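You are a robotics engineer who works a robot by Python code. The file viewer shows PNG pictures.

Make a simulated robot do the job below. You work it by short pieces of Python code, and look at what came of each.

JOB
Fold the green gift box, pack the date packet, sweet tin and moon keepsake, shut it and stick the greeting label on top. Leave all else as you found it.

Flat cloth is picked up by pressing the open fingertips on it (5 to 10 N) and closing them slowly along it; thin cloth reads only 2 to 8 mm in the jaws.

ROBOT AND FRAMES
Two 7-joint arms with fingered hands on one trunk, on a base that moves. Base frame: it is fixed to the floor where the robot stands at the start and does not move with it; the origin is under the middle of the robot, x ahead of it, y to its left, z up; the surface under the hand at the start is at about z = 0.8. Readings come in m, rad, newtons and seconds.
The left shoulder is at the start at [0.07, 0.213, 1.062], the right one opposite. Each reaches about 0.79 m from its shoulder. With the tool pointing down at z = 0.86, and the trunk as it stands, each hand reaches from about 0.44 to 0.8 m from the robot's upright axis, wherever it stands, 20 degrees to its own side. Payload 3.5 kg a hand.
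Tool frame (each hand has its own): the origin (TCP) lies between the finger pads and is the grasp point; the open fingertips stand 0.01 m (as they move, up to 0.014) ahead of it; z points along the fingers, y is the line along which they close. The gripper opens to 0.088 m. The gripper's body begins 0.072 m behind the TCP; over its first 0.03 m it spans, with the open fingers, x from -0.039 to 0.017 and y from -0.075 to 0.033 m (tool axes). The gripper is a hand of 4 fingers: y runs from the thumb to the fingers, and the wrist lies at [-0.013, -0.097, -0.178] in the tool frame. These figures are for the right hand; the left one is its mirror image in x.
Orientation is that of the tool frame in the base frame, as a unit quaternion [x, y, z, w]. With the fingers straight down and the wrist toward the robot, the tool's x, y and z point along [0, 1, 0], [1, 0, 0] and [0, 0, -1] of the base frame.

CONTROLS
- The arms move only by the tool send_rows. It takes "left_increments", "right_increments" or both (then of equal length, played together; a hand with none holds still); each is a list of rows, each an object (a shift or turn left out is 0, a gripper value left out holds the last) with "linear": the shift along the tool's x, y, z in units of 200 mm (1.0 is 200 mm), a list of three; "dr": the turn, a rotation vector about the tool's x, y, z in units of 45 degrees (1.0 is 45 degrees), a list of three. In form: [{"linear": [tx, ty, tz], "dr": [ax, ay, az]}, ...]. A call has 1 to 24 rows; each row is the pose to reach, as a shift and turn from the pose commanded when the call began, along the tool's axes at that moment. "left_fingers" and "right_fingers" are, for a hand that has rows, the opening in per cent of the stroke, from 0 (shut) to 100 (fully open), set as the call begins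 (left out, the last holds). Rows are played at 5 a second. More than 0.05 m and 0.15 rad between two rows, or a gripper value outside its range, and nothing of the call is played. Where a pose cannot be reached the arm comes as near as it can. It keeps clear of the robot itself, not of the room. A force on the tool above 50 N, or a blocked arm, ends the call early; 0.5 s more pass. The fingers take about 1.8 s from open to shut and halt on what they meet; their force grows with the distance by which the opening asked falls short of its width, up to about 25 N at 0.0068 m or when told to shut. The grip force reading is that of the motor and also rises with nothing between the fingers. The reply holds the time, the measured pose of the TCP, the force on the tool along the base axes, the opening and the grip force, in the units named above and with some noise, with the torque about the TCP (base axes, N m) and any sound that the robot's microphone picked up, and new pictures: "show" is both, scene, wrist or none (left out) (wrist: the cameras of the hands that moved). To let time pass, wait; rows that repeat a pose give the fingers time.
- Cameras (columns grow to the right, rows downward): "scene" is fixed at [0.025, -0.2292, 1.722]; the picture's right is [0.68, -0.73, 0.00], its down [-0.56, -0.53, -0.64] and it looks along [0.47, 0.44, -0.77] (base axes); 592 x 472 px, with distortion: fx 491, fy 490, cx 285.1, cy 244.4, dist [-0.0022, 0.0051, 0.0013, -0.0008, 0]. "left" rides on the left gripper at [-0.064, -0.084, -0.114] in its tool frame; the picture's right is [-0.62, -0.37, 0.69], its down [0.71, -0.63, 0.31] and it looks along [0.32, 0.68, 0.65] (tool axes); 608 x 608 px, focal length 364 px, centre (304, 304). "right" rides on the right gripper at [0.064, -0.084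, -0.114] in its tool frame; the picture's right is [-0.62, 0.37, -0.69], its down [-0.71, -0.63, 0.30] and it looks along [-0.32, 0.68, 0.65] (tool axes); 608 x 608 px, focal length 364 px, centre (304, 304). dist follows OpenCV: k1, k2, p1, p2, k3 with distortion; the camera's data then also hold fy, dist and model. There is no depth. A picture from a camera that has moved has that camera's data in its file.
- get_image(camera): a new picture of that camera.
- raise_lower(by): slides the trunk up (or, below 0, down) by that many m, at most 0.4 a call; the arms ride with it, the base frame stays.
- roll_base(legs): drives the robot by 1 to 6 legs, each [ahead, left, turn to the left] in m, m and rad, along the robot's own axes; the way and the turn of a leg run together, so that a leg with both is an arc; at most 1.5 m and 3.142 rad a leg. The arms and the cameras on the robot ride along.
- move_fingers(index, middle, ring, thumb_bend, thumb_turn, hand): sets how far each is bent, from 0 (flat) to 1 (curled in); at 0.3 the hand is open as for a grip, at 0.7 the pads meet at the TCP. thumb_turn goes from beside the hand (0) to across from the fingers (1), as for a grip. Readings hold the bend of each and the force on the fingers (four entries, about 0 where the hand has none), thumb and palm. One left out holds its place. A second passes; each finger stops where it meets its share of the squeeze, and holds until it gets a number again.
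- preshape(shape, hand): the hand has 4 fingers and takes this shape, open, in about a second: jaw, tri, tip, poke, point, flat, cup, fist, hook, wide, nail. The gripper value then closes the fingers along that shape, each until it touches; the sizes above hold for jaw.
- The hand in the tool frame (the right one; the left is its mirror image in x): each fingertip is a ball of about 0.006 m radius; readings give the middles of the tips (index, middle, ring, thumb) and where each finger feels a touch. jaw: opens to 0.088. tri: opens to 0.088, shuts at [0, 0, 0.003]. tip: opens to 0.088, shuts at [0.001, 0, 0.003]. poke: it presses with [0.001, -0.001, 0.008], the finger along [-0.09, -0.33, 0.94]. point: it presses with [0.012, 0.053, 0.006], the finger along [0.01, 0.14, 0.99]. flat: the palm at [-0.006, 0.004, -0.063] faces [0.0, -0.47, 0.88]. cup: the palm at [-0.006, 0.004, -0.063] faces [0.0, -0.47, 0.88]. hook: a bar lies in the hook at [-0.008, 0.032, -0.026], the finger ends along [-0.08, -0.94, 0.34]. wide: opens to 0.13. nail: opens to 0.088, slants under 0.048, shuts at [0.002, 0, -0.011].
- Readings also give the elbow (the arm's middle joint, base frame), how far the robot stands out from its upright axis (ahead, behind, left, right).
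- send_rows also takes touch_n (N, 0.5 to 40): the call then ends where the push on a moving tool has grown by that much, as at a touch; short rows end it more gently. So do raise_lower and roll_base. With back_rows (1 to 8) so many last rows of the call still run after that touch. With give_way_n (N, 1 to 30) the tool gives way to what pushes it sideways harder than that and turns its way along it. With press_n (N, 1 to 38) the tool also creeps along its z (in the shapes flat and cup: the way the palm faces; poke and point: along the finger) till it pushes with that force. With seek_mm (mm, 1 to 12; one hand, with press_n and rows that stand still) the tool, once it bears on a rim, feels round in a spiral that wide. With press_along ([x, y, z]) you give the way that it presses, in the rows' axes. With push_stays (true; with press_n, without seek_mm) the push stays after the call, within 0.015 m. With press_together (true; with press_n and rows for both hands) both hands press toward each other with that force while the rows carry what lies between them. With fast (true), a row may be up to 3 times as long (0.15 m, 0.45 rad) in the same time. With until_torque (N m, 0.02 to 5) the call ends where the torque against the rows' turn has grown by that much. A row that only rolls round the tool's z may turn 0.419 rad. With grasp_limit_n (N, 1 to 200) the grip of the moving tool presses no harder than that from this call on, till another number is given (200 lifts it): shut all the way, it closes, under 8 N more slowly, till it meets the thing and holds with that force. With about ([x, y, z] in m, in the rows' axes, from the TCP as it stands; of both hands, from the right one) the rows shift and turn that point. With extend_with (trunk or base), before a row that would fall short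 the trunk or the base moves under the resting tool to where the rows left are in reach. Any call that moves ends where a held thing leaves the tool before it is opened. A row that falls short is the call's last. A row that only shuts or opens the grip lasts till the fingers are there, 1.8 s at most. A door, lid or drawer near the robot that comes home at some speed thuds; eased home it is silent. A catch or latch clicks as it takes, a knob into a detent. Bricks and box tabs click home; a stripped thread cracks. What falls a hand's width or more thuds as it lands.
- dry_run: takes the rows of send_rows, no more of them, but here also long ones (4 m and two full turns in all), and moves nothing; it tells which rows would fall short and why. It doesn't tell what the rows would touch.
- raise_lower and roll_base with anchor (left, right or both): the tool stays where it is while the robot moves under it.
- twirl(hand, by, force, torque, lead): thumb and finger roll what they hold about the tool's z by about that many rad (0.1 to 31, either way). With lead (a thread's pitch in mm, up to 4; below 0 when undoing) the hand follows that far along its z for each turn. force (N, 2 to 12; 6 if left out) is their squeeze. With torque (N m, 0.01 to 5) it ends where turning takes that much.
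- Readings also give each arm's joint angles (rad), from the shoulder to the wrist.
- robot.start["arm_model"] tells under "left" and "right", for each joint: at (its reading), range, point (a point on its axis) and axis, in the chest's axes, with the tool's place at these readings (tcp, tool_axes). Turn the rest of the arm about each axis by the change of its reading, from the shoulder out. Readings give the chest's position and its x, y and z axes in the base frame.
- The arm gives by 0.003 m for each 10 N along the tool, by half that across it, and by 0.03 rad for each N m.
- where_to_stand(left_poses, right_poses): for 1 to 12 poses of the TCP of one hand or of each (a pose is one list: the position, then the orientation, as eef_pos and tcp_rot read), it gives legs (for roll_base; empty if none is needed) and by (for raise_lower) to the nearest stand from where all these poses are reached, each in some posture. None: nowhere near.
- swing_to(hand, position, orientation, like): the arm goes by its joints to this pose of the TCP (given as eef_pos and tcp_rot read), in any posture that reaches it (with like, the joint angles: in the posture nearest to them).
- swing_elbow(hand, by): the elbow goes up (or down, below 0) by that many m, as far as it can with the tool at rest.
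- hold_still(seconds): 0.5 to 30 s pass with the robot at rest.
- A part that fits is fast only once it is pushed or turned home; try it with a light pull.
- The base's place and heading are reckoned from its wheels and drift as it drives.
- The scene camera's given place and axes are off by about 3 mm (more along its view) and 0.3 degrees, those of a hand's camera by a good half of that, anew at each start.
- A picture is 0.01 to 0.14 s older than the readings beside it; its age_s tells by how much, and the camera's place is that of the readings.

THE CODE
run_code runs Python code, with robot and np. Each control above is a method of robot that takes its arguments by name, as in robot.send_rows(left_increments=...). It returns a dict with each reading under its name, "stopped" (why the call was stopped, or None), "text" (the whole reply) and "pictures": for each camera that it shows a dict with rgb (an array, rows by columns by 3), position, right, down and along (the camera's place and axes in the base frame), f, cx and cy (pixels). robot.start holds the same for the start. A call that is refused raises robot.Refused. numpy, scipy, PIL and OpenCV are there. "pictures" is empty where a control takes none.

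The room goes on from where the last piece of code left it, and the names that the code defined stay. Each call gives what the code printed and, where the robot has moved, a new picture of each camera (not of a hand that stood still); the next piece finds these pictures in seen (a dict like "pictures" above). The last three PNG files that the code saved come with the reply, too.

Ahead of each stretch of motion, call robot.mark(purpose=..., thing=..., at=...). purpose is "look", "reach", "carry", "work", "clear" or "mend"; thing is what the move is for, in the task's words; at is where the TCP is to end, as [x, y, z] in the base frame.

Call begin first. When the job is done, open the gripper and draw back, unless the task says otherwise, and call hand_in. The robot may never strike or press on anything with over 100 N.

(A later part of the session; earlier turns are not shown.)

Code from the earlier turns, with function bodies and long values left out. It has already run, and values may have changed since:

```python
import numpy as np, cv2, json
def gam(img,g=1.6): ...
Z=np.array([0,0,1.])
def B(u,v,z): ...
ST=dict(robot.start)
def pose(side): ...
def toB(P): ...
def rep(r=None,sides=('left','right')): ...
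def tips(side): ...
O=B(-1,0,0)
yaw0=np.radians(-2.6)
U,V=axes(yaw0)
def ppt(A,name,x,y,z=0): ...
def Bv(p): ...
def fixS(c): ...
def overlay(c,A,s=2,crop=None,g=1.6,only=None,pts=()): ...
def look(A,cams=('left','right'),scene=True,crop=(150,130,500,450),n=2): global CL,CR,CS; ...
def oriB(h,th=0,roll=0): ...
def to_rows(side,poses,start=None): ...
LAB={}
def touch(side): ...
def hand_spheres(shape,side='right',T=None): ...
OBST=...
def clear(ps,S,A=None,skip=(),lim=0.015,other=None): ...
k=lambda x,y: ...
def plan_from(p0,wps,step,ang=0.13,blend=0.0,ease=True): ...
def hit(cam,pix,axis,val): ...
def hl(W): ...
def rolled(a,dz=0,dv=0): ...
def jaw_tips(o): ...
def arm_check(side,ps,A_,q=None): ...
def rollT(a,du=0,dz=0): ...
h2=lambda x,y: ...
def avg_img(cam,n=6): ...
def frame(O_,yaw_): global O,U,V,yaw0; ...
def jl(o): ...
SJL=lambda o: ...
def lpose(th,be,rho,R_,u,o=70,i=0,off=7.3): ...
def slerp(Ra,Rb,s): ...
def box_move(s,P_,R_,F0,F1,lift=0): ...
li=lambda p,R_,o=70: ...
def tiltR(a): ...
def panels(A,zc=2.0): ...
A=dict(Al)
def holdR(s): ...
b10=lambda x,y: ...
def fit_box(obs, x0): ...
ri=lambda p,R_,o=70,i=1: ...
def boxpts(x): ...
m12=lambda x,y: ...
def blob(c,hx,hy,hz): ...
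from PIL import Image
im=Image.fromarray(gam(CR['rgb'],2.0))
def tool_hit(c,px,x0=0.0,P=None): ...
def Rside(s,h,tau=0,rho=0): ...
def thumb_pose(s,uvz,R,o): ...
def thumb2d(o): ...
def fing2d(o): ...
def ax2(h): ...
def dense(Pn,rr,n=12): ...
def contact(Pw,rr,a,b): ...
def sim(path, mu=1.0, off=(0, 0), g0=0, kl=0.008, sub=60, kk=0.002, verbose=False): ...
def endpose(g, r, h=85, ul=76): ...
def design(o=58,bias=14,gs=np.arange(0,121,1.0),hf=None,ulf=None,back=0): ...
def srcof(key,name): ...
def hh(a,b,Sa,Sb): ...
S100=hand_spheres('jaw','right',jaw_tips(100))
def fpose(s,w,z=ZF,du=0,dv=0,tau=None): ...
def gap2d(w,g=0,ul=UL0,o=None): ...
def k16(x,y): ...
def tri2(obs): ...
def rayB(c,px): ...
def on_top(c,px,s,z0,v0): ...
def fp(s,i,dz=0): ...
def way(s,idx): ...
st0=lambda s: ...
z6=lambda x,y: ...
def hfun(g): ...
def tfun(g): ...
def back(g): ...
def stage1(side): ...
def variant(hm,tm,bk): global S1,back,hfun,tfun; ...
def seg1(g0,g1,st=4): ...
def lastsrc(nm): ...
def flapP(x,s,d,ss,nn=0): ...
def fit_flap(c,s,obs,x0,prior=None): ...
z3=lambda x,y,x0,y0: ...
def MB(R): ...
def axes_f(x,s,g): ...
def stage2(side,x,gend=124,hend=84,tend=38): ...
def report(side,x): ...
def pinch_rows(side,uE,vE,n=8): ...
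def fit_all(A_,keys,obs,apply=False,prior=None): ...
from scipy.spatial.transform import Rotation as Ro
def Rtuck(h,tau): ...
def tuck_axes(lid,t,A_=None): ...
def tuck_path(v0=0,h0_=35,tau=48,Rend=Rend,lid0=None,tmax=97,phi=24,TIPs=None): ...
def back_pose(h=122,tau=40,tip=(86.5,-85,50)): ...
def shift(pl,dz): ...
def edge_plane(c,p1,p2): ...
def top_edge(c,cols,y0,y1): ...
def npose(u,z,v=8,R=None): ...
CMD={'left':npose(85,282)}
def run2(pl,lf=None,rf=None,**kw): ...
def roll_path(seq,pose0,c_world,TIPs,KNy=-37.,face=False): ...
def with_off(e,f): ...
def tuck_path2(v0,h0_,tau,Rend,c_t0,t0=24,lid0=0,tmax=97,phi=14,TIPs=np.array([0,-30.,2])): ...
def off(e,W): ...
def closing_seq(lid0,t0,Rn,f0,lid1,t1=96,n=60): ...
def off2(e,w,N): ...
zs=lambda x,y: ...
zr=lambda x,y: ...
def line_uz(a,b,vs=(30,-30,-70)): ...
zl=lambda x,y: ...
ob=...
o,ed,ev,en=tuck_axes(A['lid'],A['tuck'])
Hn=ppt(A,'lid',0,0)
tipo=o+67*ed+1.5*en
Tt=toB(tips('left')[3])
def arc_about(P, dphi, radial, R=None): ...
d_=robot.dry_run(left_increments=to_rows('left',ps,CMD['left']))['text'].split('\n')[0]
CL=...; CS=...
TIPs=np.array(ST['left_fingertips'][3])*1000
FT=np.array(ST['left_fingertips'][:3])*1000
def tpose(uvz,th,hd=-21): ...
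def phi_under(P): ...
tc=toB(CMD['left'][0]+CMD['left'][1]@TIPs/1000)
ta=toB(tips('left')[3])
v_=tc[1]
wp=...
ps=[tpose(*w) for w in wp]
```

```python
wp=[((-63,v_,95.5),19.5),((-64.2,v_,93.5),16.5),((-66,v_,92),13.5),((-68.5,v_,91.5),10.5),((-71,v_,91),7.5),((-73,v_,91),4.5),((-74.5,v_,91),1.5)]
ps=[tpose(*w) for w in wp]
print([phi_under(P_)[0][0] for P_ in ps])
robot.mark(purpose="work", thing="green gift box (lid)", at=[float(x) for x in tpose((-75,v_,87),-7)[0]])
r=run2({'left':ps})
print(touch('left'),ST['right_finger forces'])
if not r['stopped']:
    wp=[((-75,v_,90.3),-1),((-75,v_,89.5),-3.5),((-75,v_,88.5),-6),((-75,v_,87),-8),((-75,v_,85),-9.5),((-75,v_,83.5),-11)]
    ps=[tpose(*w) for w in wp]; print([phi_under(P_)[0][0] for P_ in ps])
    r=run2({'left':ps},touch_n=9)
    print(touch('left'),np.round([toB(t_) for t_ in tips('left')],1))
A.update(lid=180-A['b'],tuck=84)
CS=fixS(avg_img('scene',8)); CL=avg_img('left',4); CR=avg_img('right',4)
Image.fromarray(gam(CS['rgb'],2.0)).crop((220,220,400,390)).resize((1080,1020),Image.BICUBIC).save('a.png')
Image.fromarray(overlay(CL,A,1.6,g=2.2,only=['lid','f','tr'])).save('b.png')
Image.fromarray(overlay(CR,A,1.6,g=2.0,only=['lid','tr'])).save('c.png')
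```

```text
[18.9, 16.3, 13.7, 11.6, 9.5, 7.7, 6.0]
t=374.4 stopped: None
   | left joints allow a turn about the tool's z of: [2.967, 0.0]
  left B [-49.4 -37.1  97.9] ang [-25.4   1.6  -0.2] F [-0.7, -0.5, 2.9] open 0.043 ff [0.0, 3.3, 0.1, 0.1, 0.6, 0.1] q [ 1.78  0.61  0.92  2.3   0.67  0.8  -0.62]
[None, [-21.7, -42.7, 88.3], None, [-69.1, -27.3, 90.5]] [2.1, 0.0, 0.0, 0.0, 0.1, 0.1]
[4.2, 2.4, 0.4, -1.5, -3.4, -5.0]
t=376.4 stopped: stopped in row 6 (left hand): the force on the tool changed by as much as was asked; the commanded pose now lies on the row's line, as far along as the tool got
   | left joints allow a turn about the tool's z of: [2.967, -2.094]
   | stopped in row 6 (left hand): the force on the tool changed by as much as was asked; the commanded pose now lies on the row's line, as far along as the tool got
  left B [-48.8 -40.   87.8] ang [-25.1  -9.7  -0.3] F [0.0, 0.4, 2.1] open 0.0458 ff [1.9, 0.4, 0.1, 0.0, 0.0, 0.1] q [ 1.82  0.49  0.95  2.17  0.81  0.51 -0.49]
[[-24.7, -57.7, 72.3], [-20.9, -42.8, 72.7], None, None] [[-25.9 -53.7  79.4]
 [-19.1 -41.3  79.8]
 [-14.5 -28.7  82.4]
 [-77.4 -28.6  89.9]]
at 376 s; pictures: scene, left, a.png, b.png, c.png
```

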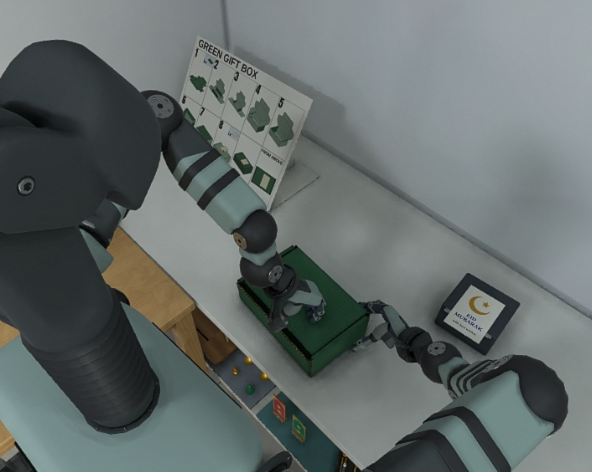

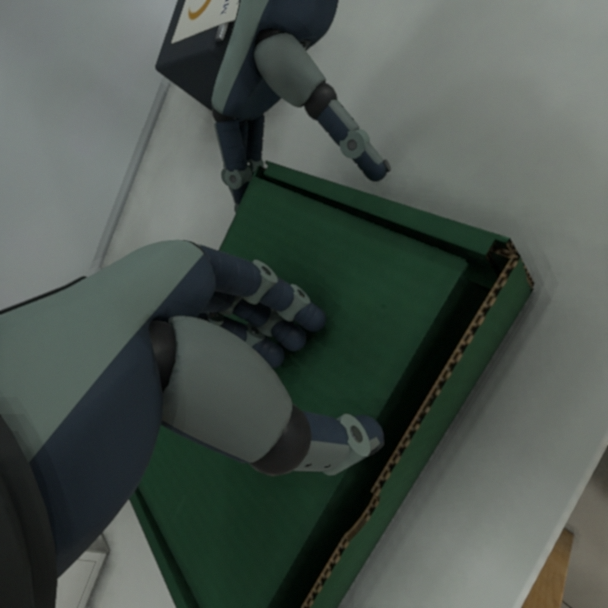

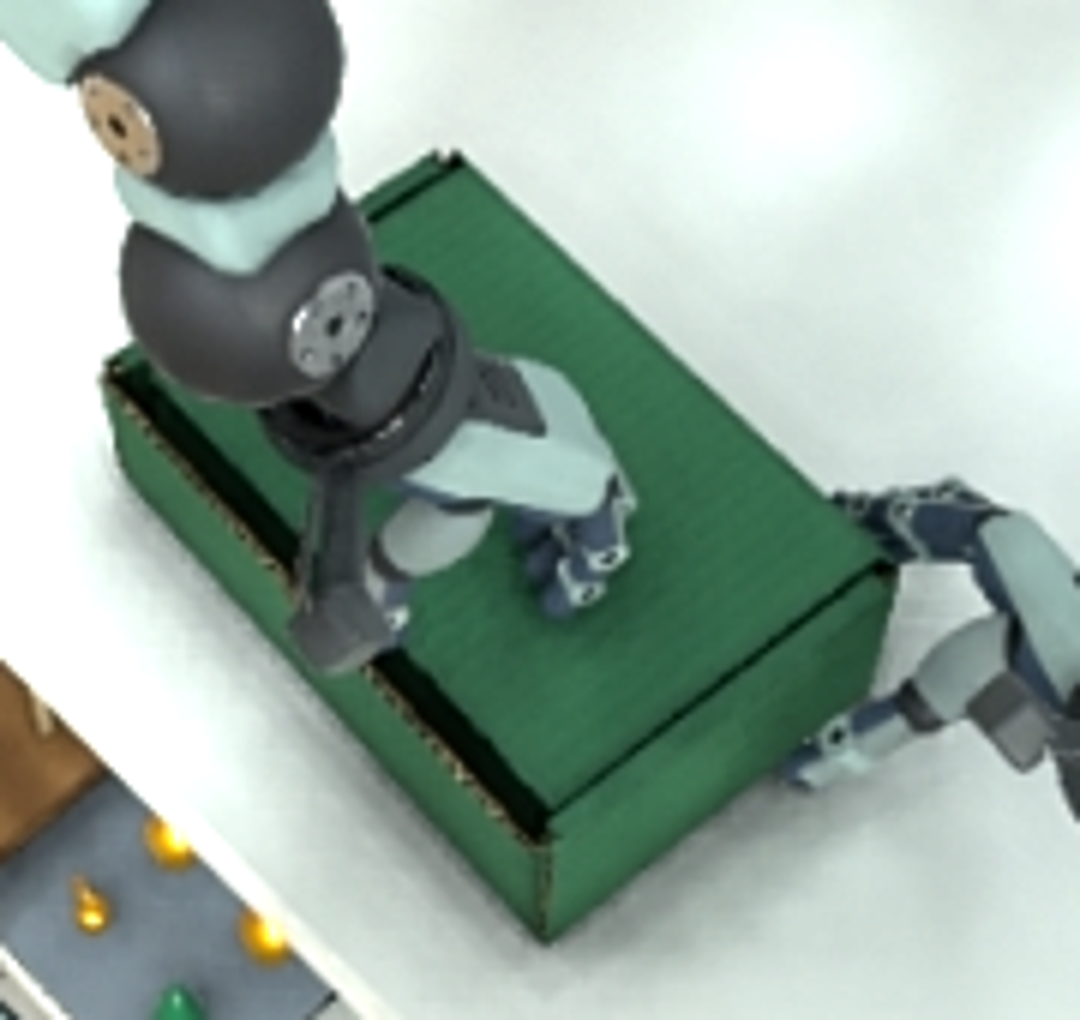

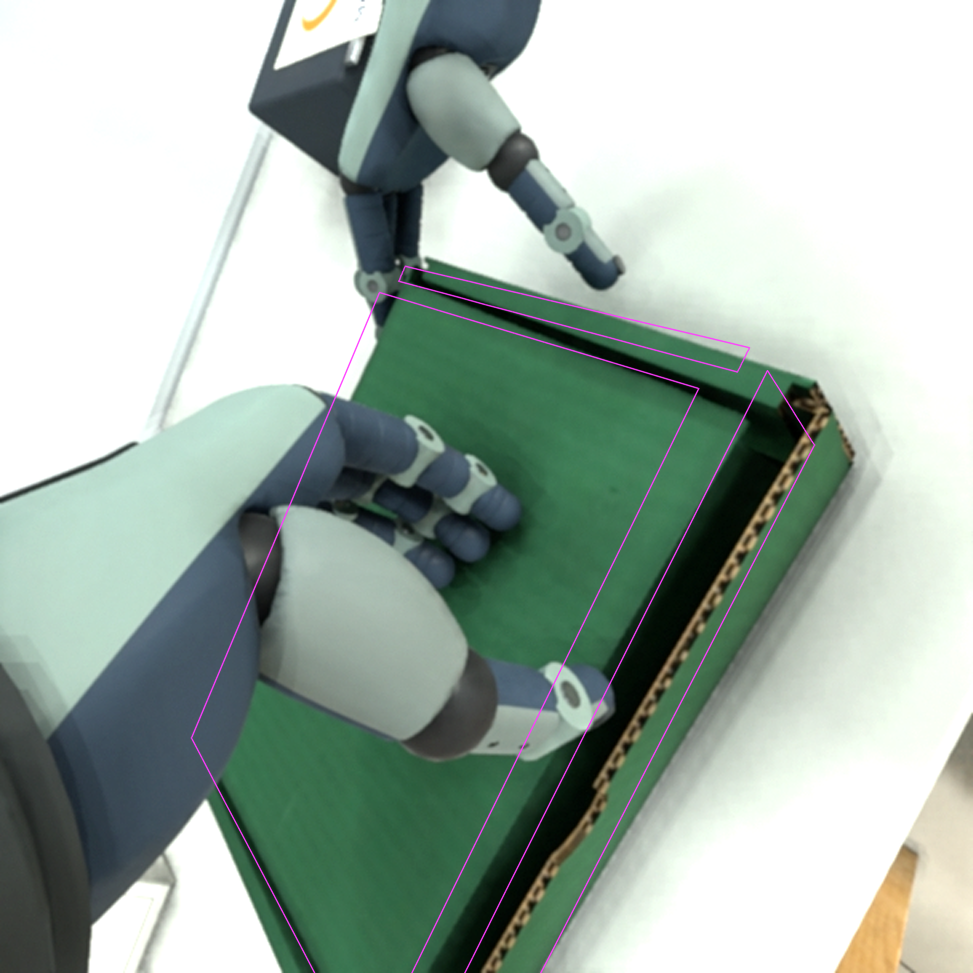

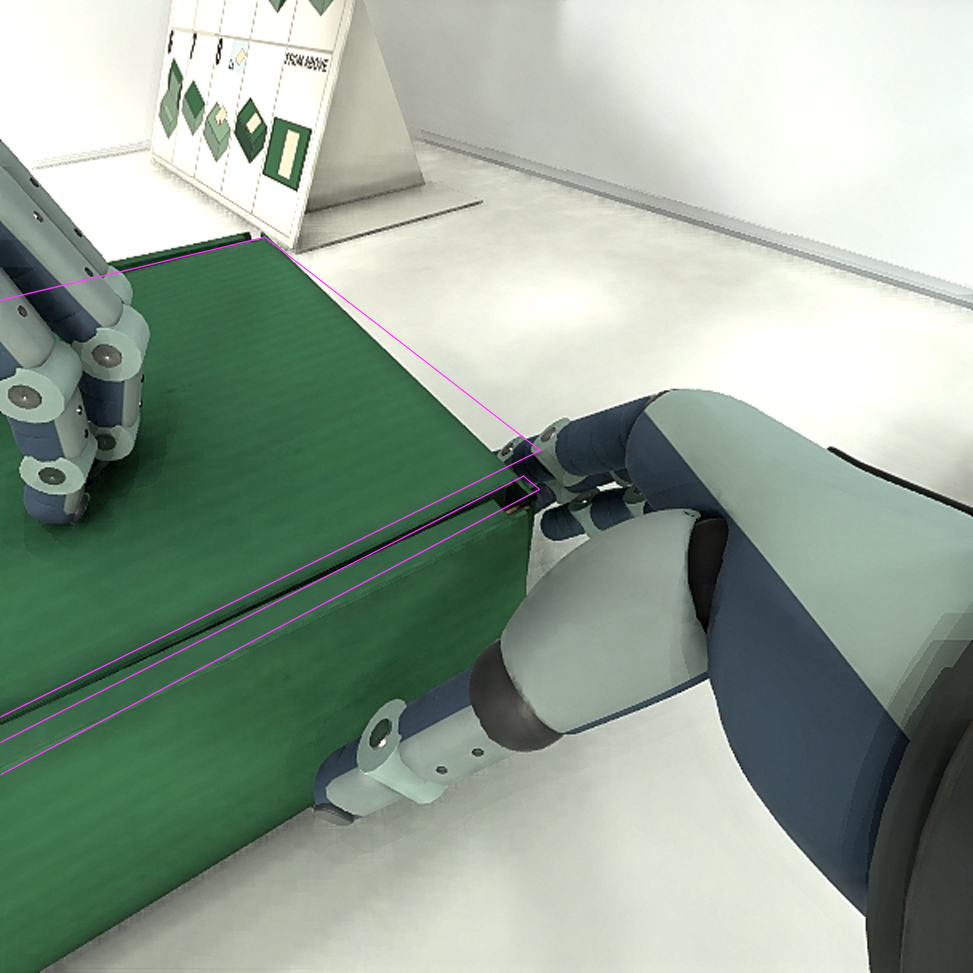

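```python
print(LAB, OBST)
CMD.pop('left',None); CMD.pop('right',None)
def Rlab(mode,al,tau,hd):
    al,tau,hd=np.radians([al,tau,hd]); X=np.array([np.cos(hd),np.sin(hd),0]); Y=np.array([-np.sin(hd),np.cos(hd),0])
    a=np.cos(al)*X-np.sin(al)*Z; n=np.sin(al)*X+np.cos(al)*Z
    z=np.cos(tau)*a+np.sin(tau)*Y; y=n if mode=='pron' else -n
    return np.c_[np.cross(y,z),y,z]
G=np.array([0.616,-0.160,0.874]); pR,RR=pose('right')
for mode,al0,al1,taus in (('sup',3,20,(0,20,35,50)),('pron',32,35,(20,35,50))):
    for tau in taus:
        Rg=Rlab(mode,al0,tau,1.7); Rp=Rlab(mode,al1,tau,np.degrees(yaw0))
        ang=np.degrees(np.linalg.norm(Ro.from_matrix(Rg@RR.T).as_rotvec()))
        zp=76+103*np.sin(np.radians(al1))
        ps=[(pR+np.array([0.01,-0.04,0.03]),RR),(np.array([0.53,-0.15,0.91]),slerp(RR,Rg,0.6)),(G-0.05*Rg[:,2],Rg),(G,Rg),(G+np.array([-0.06,0,0.06]),Rg),(B(-20,-120,170),Rp),(B(-36,-20,zp+20),Rp),(B(-36,-20,zp),Rp),(B(-70,-45,zp),Rp)]
        print(mode,tau,round(ang),robot.dry_run(right_increments=to_rows('right',ps))['text'].split('\n')[0][:260])
```

```text
{'lab_far_left': array([ 0.7179, -0.1176,  0.8746]), 'lab_near_left': array([ 0.6031, -0.1208,  0.8731]), 'lab_near_right': array([ 0.6049, -0.1985,  0.8736]), 'top_far_left': array([ 0.7424, -0.0953,  0.8734]), 'bot_near_left': array([ 0.6357, -0.0987,  0.8016]), 'bot_near_right': array([ 0.64  , -0.2184,  0.8004]), 'top_far_right': array([ 0.748 , -0.2151,  0.8724])} {'stand': (array([ 0.692, -0.157,  0.836]), array([0.055, 0.061, 0.037]), 2.0), 'label': (array([ 0.661 , -0.158 ,  0.8735]), array([0.058, 0.039, 0.001]), 1.5)}
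sup 0 165 right hand would fall short: row 6, 7, 8, 9 (row 6: joint 6 at its end (1 is at the shoulder); short by 0.012 m and 0.017 rad; the last pose is in reach with the trunk moved by 0.05 m; with extend_with the robot looks for a place from which the rows are in rea
sup 20 151 right hand would fall short: row 6, 7, 8, 9 (row 6: joint 5, 7 at its end (1 is at the shoulder); short by 0.049 m and 0.087 rad; the last pose is in reach with the trunk moved by -0.05 m; with extend_with the robot looks for a place from which the rows are in
sup 35 141 right hand would fall short: row 7, 8, 9 (row 7: the arm would meet the other arm; short by 0.021 m and 0.0 rad; another posture of the arm reaches the last pose; with extend_with the robot looks for a place from which the rows are in reach)
sup 50 132 every row is in reach
pron 20 75 right hand would fall short: row 6, 7, 9 (row 6: joint 5, 7 at its end (1 is at the shoulder); short by 0.01 m and 0.017 rad; the last pose is in reach with the trunk moved by 0.05 m; with extend_with the robot looks for a place from which the rows are in reac
pron 35 68 every row is in reach
pron 50 63 every row is in reach
at 376 s; pictures: scene
```

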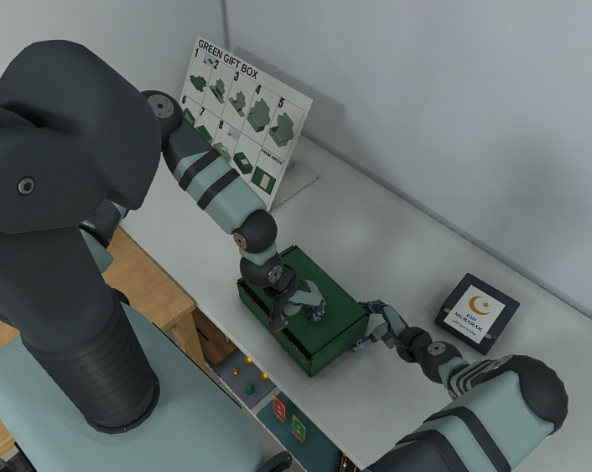

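```python
ob=[(CS,zs(545,943),None,(-76,-120,0)),(CS,zs(122,470),None,(-76,120,0)),(CS,zs(896,570),None,(76,-120,74)),(CS,zs(543,845),'f',(72.5,115)),(CS,zs(104,378),'f',(72.5,-115)),(CS,zs(457,152),'b',(72.5,114.5)),(CS,zs(438,153),None,(76,120,74)),
    (CL,k(745,424),'lid',(145,-106)),(CL,k(853,460),None,(-76,-120,0)),(CR,k(533,507),None,(76,-120,74))]
fit_all(A,['lid','f','b'],ob,apply=True,prior={'b':0.3,'f':0.2})
print(O,np.degrees(yaw0),180-A['b']-A['lid'])
TAUL=42
Rg=Rlab('sup',3,TAUL,1.7); G=np.array([0.6185,-0.1595,0.8735])
preG=(G+np.array([-0.04,-0.018,0.001]),Rg)
pR,RR=pose('right')
wR=[(pR+0.012*U-0.03*V+np.array([0,0,0.012]),RR),(np.array([0.535,-0.13,0.905]),slerp(RR,Rg,0.45)),(np.array([0.555,-0.185,0.885]),slerp(RR,Rg,0.93)),preG]
psR=plan_from(pose('right'),wR,0.03,0.14,blend=0.02)
S45=hand_spheres('jaw','right',jaw_tips(45)); S70=hand_spheres('jaw','right',jaw_tips(75))
SLnow=hand_spheres('jaw','left',None)
print(len(psR),clear(psR[:4],S100,A,lim=0.02),clear(psR[3:],S70,A,lim=0.03,other=(SLnow,pose('left'))),clear([(G,Rg)],S45,A,lim=0.03))
print('lowest',[int(min(((c@R.T+p)[:,2]-r_).min() for c,r_ in S70.values())*1000-800) for p,R in psR])
print(robot.dry_run(right_increments=to_rows('right',psR+[(G,Rg)]))['text'].split('\n')[0][:260])
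Rp=Rlab('sup',20,TAUL,np.degrees(yaw0))
ps=psR[2::3]+[(G,Rg),(G+np.array([0.01,0,0.05]),Rlab('sup',25,TAUL,1.7)),(B(-20,-120,150),Rp),(B(-36,-20,130),Rp),(B(-36,-20,105),Rp),(B(-70,-45,105),Rp)]
print(robot.dry_run(right_increments=to_rows('right',ps),left_increments=to_rows('left',[(B(30,130,150),oriB(-50,0))]*len(ps)))['text'].split('\n')[0][:260])
```

```text
du,dv,dyaw [-3.65  0.85 -2.95] {'lid': 96.8, 'f': 85.5, 'b': 86.2}
[[0.2, 0.2], [-0.3, 1.0], [0.2, 1.2], [-1.2, -1.0], [0.0, -0.7], [-0.9, 0.3], [-0.4, -0.7], [-0.9, 0.8], [-0.2, -1.0], [0.4, 1.6], [0.5, 0.0], [-0.5, 0.0]]
[0.4522 0.1215 0.8   ] -7.618936602676556 -2.972102508663909
20 {'fingers/b': (13, 0), 'fingers/lid': (19, 0)} {'fingers/label': (22, 4)} {'body/label': (25, 0), 'fingers/stand': (8, 0), 'fingers/label': (18, 0), 'thumb/stand': (25, 0), 'thumb/label': (19, 0)}
lowest [28, 36, 38, 41, 43, 46, 48, 51, 53, 51, 45, 40, 36, 32, 30, 28, 27, 27, 23, 21]
every row is in reach
every row is in reach
at 376 s; pictures: scene
```

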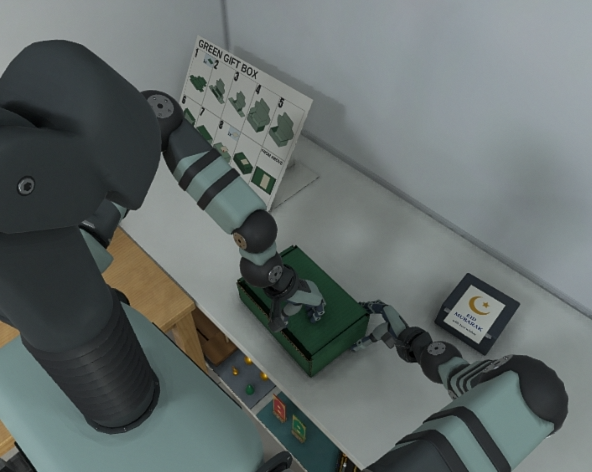

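```python
robot.mark(purpose="reach", thing="greeting label", at=[float(x) for x in G])
r=run2({'right':psR[:3]})
if not r['stopped']: r=run2({'right':psR[3:]},rf=45)
look(A,cams=('right',),crop=(220,200,560,420))
print(np.round(tips('right'),4))
```

```text
t=377.5 stopped: None
   | right joints allow a turn about the tool's z of: [2.269, -0.698]
  right B [  77.8 -161.6   68.8] ang [12.8 -5.4 56.7] F [0.5, -0.3, -0.5] open 0.0873 ff [0.0, 0.1, 0.1, 0.0, 0.1, 0.0] q [ 1.6   0.39  0.33  1.38 -0.74 -0.21 -0.17]
t=382.0 stopped: None
   | right joints allow a turn about the tool's z of: [1.92, -2.269]
  right B [ 165.  -279.1   77.7] ang [-136.4  -87.    -2. ] F [-0.3, 0.0, 0.2] open 0.0393 ff [0.0, 0.0, 0.1, 0.1, 0.0, 0.0] q [ 1.61  0.8   0.65  1.62 -0.21  0.02  1.61]
[[ 0.5832 -0.1788  0.8515]
 [ 0.5743 -0.1687  0.8519]
 [ 0.5623 -0.16    0.8529]
 [ 0.5819 -0.1744  0.9033]]
at 382 s; pictures: scene, right, a.png, b.png
```

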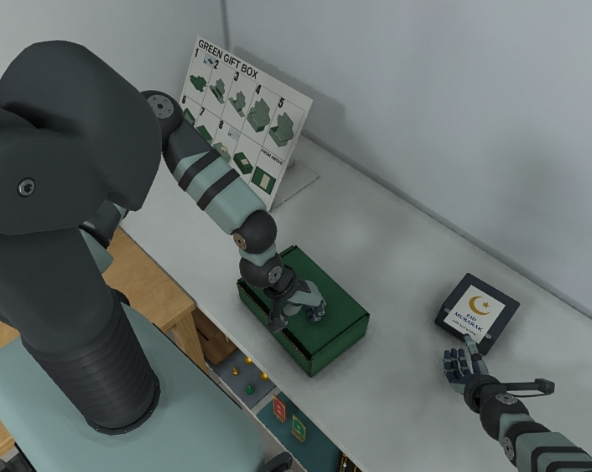

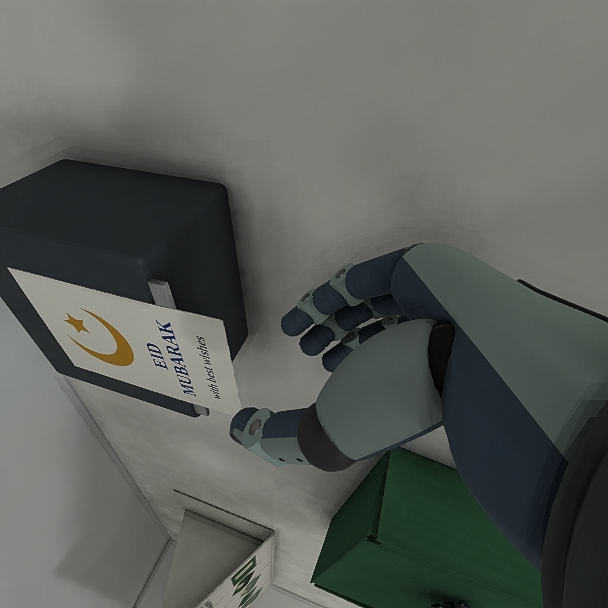

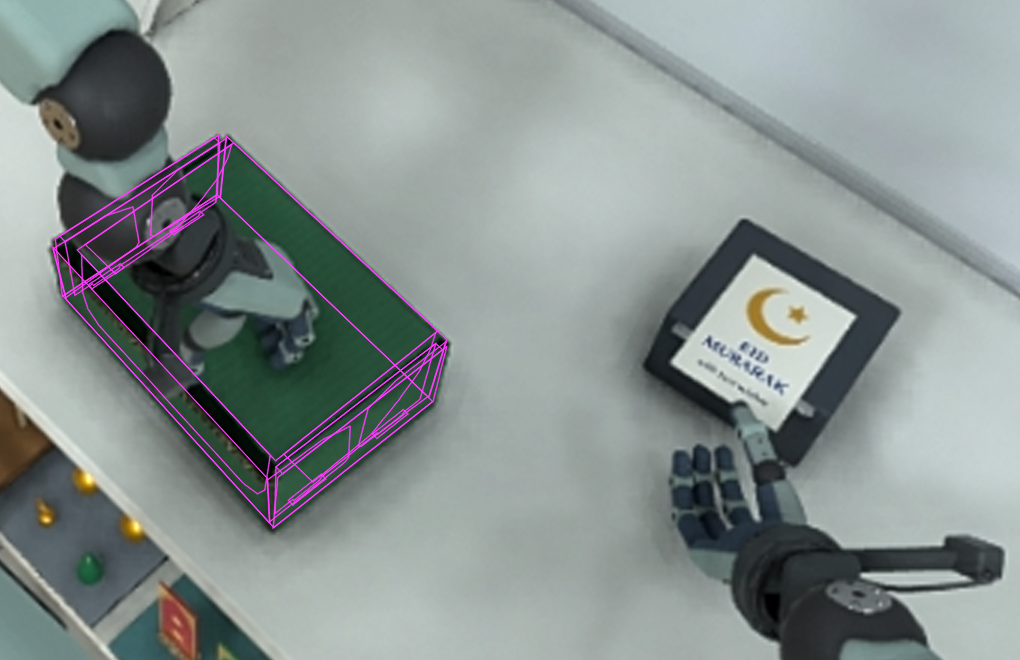

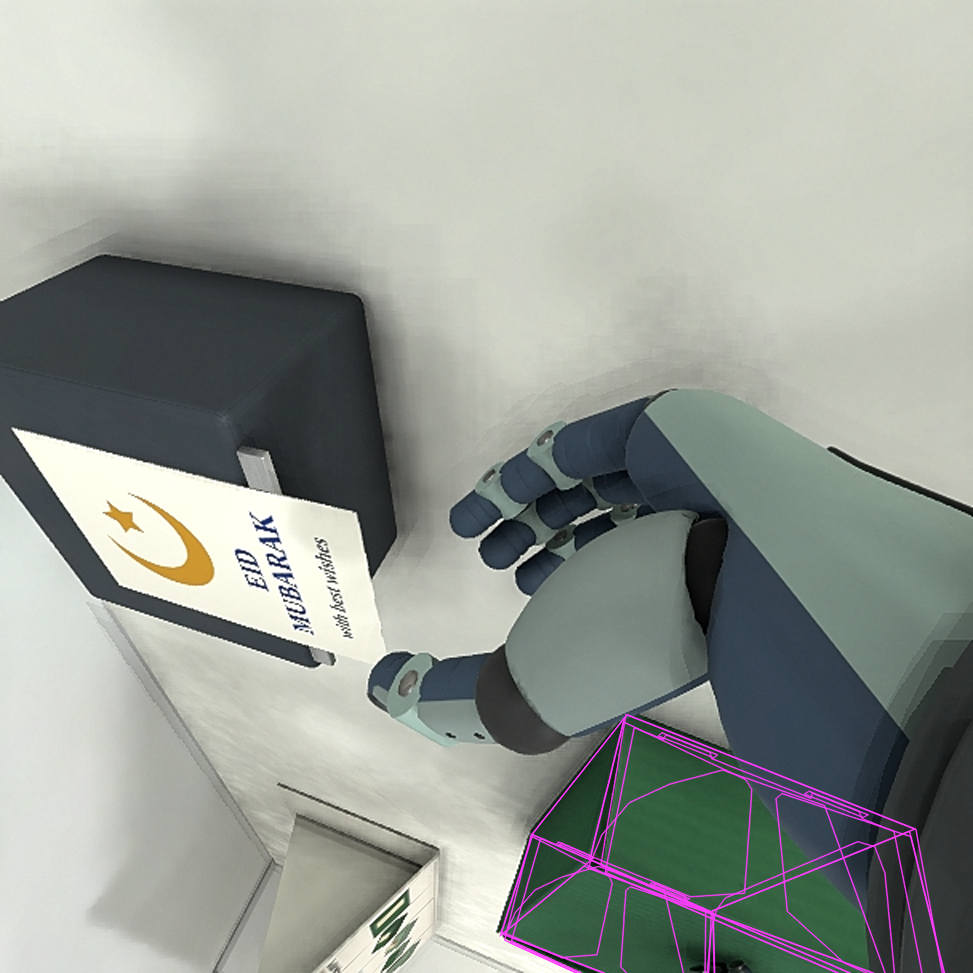

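```python
for n in ['run2','plan','plan_from','Rlab','rep','look','fit_all','B','oriB','to_rows','dry','pose','cmd_pose','tips','touch']:
    try:
        print('-----',n); print(lastsrc(n))
    except Exception as e:
        print(n,'ERR',e)
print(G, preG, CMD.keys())
```

```text
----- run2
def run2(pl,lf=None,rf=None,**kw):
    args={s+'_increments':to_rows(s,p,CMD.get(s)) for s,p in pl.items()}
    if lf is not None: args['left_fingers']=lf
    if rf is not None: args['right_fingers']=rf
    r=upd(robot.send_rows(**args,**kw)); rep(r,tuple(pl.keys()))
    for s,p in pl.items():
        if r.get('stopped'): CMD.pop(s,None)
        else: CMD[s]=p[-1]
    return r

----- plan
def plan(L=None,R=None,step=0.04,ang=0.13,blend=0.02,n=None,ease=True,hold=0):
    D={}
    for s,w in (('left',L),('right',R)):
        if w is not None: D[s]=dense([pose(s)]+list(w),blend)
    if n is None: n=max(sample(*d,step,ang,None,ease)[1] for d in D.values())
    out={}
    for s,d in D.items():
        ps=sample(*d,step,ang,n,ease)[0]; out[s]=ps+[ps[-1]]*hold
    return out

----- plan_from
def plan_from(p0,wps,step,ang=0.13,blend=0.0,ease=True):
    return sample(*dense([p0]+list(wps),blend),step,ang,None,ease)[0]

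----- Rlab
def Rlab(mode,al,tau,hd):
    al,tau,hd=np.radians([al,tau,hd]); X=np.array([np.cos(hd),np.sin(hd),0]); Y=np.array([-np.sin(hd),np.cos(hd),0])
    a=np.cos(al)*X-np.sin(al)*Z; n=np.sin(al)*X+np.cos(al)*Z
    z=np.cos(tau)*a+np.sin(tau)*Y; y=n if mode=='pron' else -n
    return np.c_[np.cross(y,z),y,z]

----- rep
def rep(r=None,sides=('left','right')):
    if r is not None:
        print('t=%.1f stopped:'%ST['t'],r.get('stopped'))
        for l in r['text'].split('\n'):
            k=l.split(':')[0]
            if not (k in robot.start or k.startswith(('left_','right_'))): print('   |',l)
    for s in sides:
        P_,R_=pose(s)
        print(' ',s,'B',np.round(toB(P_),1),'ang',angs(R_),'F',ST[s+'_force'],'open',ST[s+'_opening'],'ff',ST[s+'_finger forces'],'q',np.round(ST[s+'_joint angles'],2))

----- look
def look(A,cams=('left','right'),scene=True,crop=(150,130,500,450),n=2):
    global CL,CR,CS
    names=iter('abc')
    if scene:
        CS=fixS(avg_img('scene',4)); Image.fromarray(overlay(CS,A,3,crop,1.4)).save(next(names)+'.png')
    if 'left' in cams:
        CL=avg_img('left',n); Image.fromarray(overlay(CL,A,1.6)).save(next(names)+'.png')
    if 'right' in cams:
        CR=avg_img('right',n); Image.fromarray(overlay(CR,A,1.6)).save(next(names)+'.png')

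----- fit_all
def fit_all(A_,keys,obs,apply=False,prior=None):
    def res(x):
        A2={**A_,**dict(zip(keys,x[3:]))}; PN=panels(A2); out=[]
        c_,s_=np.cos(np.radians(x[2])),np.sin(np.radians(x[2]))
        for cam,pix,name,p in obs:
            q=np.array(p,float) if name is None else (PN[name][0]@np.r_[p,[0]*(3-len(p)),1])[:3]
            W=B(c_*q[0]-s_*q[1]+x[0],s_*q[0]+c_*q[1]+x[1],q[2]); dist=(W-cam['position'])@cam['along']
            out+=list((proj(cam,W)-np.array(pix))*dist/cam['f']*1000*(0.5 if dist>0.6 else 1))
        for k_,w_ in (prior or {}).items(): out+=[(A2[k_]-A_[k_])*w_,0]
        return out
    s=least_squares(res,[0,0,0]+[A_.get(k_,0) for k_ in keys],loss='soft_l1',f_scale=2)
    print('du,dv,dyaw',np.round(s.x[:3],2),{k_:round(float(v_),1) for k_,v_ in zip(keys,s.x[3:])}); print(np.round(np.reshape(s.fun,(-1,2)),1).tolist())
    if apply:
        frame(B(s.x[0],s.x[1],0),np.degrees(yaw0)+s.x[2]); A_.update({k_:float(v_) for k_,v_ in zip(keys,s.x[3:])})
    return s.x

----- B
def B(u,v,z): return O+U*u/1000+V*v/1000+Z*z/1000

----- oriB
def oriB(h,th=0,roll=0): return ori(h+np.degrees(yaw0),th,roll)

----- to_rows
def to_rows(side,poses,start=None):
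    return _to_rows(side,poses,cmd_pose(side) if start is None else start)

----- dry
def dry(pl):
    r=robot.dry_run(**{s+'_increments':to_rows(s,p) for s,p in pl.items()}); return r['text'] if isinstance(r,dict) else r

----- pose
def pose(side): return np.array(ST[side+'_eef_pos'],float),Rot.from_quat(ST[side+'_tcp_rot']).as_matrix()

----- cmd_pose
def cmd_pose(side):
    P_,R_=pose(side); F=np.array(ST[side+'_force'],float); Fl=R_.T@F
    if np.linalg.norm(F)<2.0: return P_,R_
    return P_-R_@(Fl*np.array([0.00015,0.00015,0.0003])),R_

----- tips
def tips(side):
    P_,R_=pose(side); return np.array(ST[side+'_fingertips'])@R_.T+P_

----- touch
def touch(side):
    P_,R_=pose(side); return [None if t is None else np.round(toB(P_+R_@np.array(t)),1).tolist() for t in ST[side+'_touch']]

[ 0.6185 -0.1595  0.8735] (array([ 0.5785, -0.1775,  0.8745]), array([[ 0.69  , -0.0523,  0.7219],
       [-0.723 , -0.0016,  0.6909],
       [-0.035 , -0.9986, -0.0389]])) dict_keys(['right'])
at 382 s; pictures: none, as the robot has not moved
```

```python
rep()
print(np.round(tips('right'),4)); print(LAB)
CS=fixS(avg_img('scene',4)); CR=avg_img('right',2); CL=avg_img('left',2)
Image.fromarray(CS['rgb'].astype(np.uint8)).resize((1184,944),Image.LANCZOS).save('a.png')
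Image.fromarray(CR['rgb'].astype(np.uint8)).resize((973,973),Image.LANCZOS).save('b.png')
Image.fromarray(CL['rgb'].astype(np.uint8)).resize((973,973),Image.LANCZOS).save('c.png')
print(Rg, pose('right'))
```

```text
left B [-43.3 -42.9  87.3] ang [-25.6  -9.5  -0.2] F [0.6, 0.1, 1.6] open 0.0464 ff [0.6, 0.0, 0.0, 0.0, 0.0, 0.0] q [ 1.82  0.5   0.94  2.17  0.8   0.52 -0.5 ]
  right B [ 165.  -279.1   77.7] ang [-136.4  -87.    -2. ] F [-0.3, 0.0, 0.2] open 0.0393 ff [0.0, 0.0, 0.1, 0.1, 0.0, 0.0] q [ 1.61  0.8   0.65  1.62 -0.21  0.02  1.61]
[[ 0.5832 -0.1788  0.8515]
 [ 0.5743 -0.1687  0.8519]
 [ 0.5623 -0.16    0.8529]
 [ 0.5819 -0.1744  0.9033]]
{'lab_far_left': array([ 0.7179, -0.1176,  0.8746]), 'lab_near_left': array([ 0.6031, -0.1208,  0.8731]), 'lab_near_right': array([ 0.6049, -0.1985,  0.8736]), 'top_far_left': array([ 0.7424, -0.0953,  0.8734]), 'bot_near_left': array([ 0.6357, -0.0987,  0.8016]), 'bot_near_right': array([ 0.64  , -0.2184,  0.8004]), 'top_far_right': array([ 0.748 , -0.2151,  0.8724])}
[[ 0.69   -0.0523  0.7219]
 [-0.723  -0.0016  0.6909]
 [-0.035  -0.9986 -0.0389]] (array([ 0.5788, -0.1771,  0.8777]), array([[ 0.6898, -0.0531,  0.7221],
       [-0.7231, -0.0019,  0.6907],
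       [-0.0353, -0.9986, -0.0397]]))
at 382 s; pictures: a.png, b.png, c.png
```

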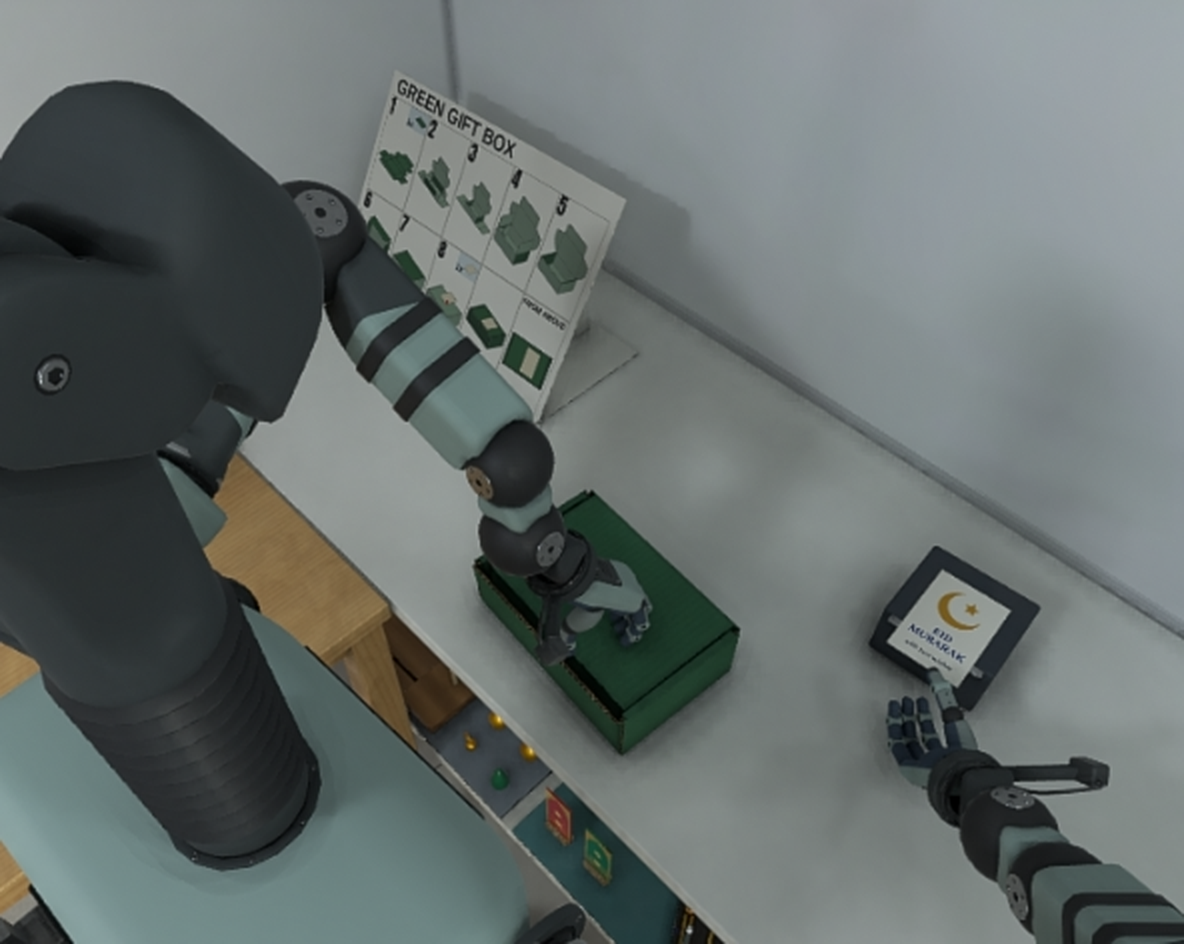

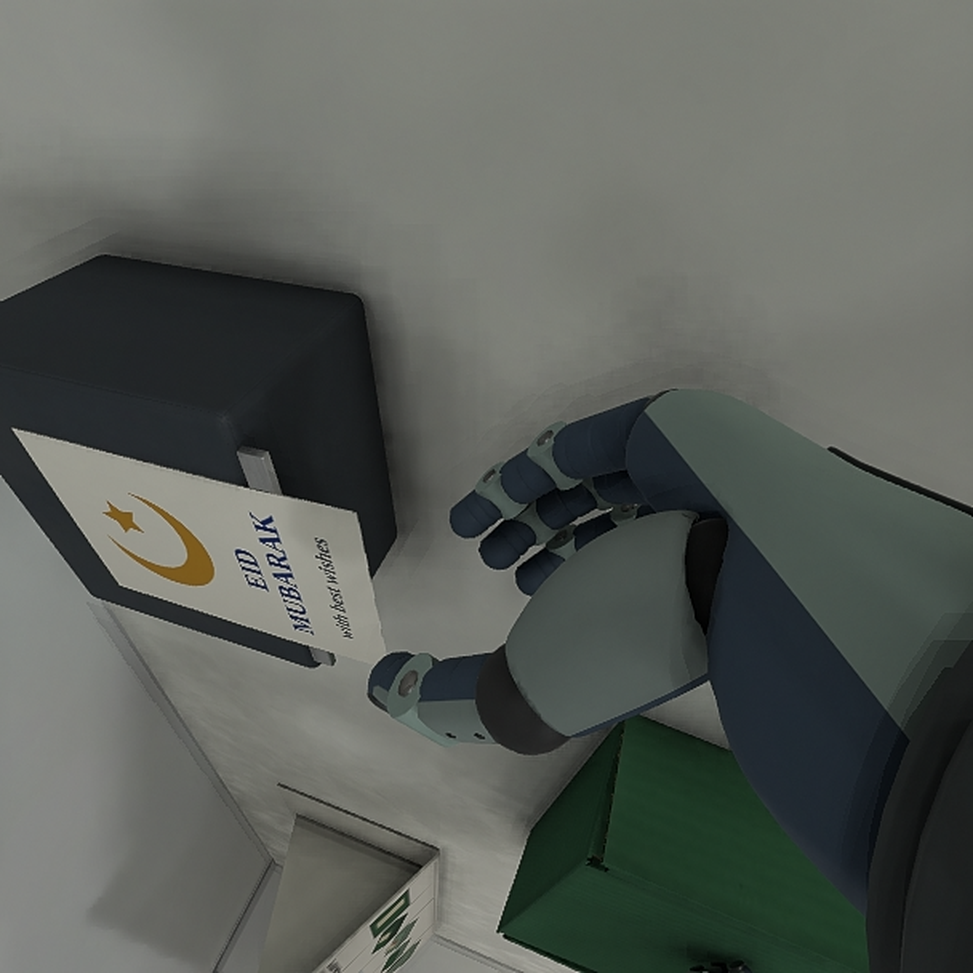

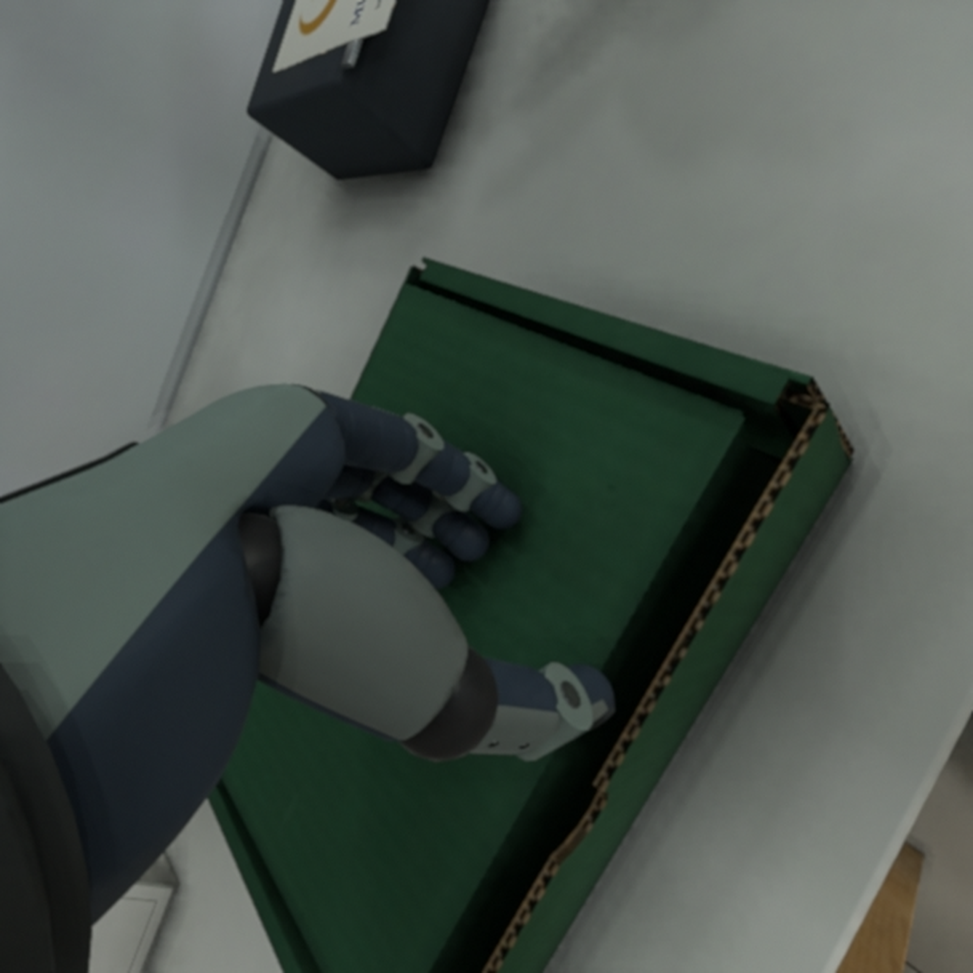

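```python
print(lastsrc('hit')); print(lastsrc('tri2')); print(lastsrc('k'))
im=Image.fromarray(CR['rgb'].astype(np.uint8)).crop((120,250,280,440)).resize((960,1140),Image.BICUBIC); im.save('a.png')
im=Image.fromarray(CS['rgb'].astype(np.uint8)).crop((420,265,540,385)).resize((960,960),Image.BICUBIC); im.save('b.png')
im=Image.fromarray(CL['rgb'].astype(np.uint8)).crop((140,0,320,120)).resize((1080,720),Image.BICUBIC); im.save('c.png')
```

```text
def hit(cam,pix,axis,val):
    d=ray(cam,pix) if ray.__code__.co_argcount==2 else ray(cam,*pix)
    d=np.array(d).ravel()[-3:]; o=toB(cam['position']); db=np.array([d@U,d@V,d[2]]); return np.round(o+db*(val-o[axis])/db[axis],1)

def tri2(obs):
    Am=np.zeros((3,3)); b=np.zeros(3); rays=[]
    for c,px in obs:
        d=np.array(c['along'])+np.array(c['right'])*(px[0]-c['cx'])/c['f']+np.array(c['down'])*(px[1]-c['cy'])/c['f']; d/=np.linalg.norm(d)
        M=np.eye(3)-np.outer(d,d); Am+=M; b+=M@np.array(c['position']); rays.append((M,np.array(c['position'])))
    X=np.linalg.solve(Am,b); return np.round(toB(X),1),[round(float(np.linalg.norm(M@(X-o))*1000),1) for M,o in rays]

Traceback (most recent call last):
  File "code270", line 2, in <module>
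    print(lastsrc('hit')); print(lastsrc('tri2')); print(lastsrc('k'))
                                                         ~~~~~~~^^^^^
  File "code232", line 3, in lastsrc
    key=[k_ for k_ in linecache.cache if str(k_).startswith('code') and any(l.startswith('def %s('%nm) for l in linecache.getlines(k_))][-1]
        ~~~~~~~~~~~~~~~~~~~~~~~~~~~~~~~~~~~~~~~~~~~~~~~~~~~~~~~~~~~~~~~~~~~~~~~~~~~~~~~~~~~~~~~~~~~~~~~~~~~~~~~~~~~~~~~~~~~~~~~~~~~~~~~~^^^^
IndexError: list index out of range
at 382 s; pictures: none, as the robot has not moved
```

```python
im=Image.fromarray(CR['rgb'].astype(np.uint8)).crop((120,250,280,440)).resize((960,1140),Image.BICUBIC); im.save('a.png')
im=Image.fromarray(CS['rgb'].astype(np.uint8)).crop((420,265,540,385)).resize((960,960),Image.BICUBIC); im.save('b.png')
im=Image.fromarray(CL['rgb'].astype(np.uint8)).crop((140,0,320,120)).resize((1080,720),Image.BICUBIC); im.save('c.png')
print(k(16,32) if callable(k) else k)
```

```text
(9.8125, 19.8125)
at 382 s; pictures: a.png, b.png, c.png
```

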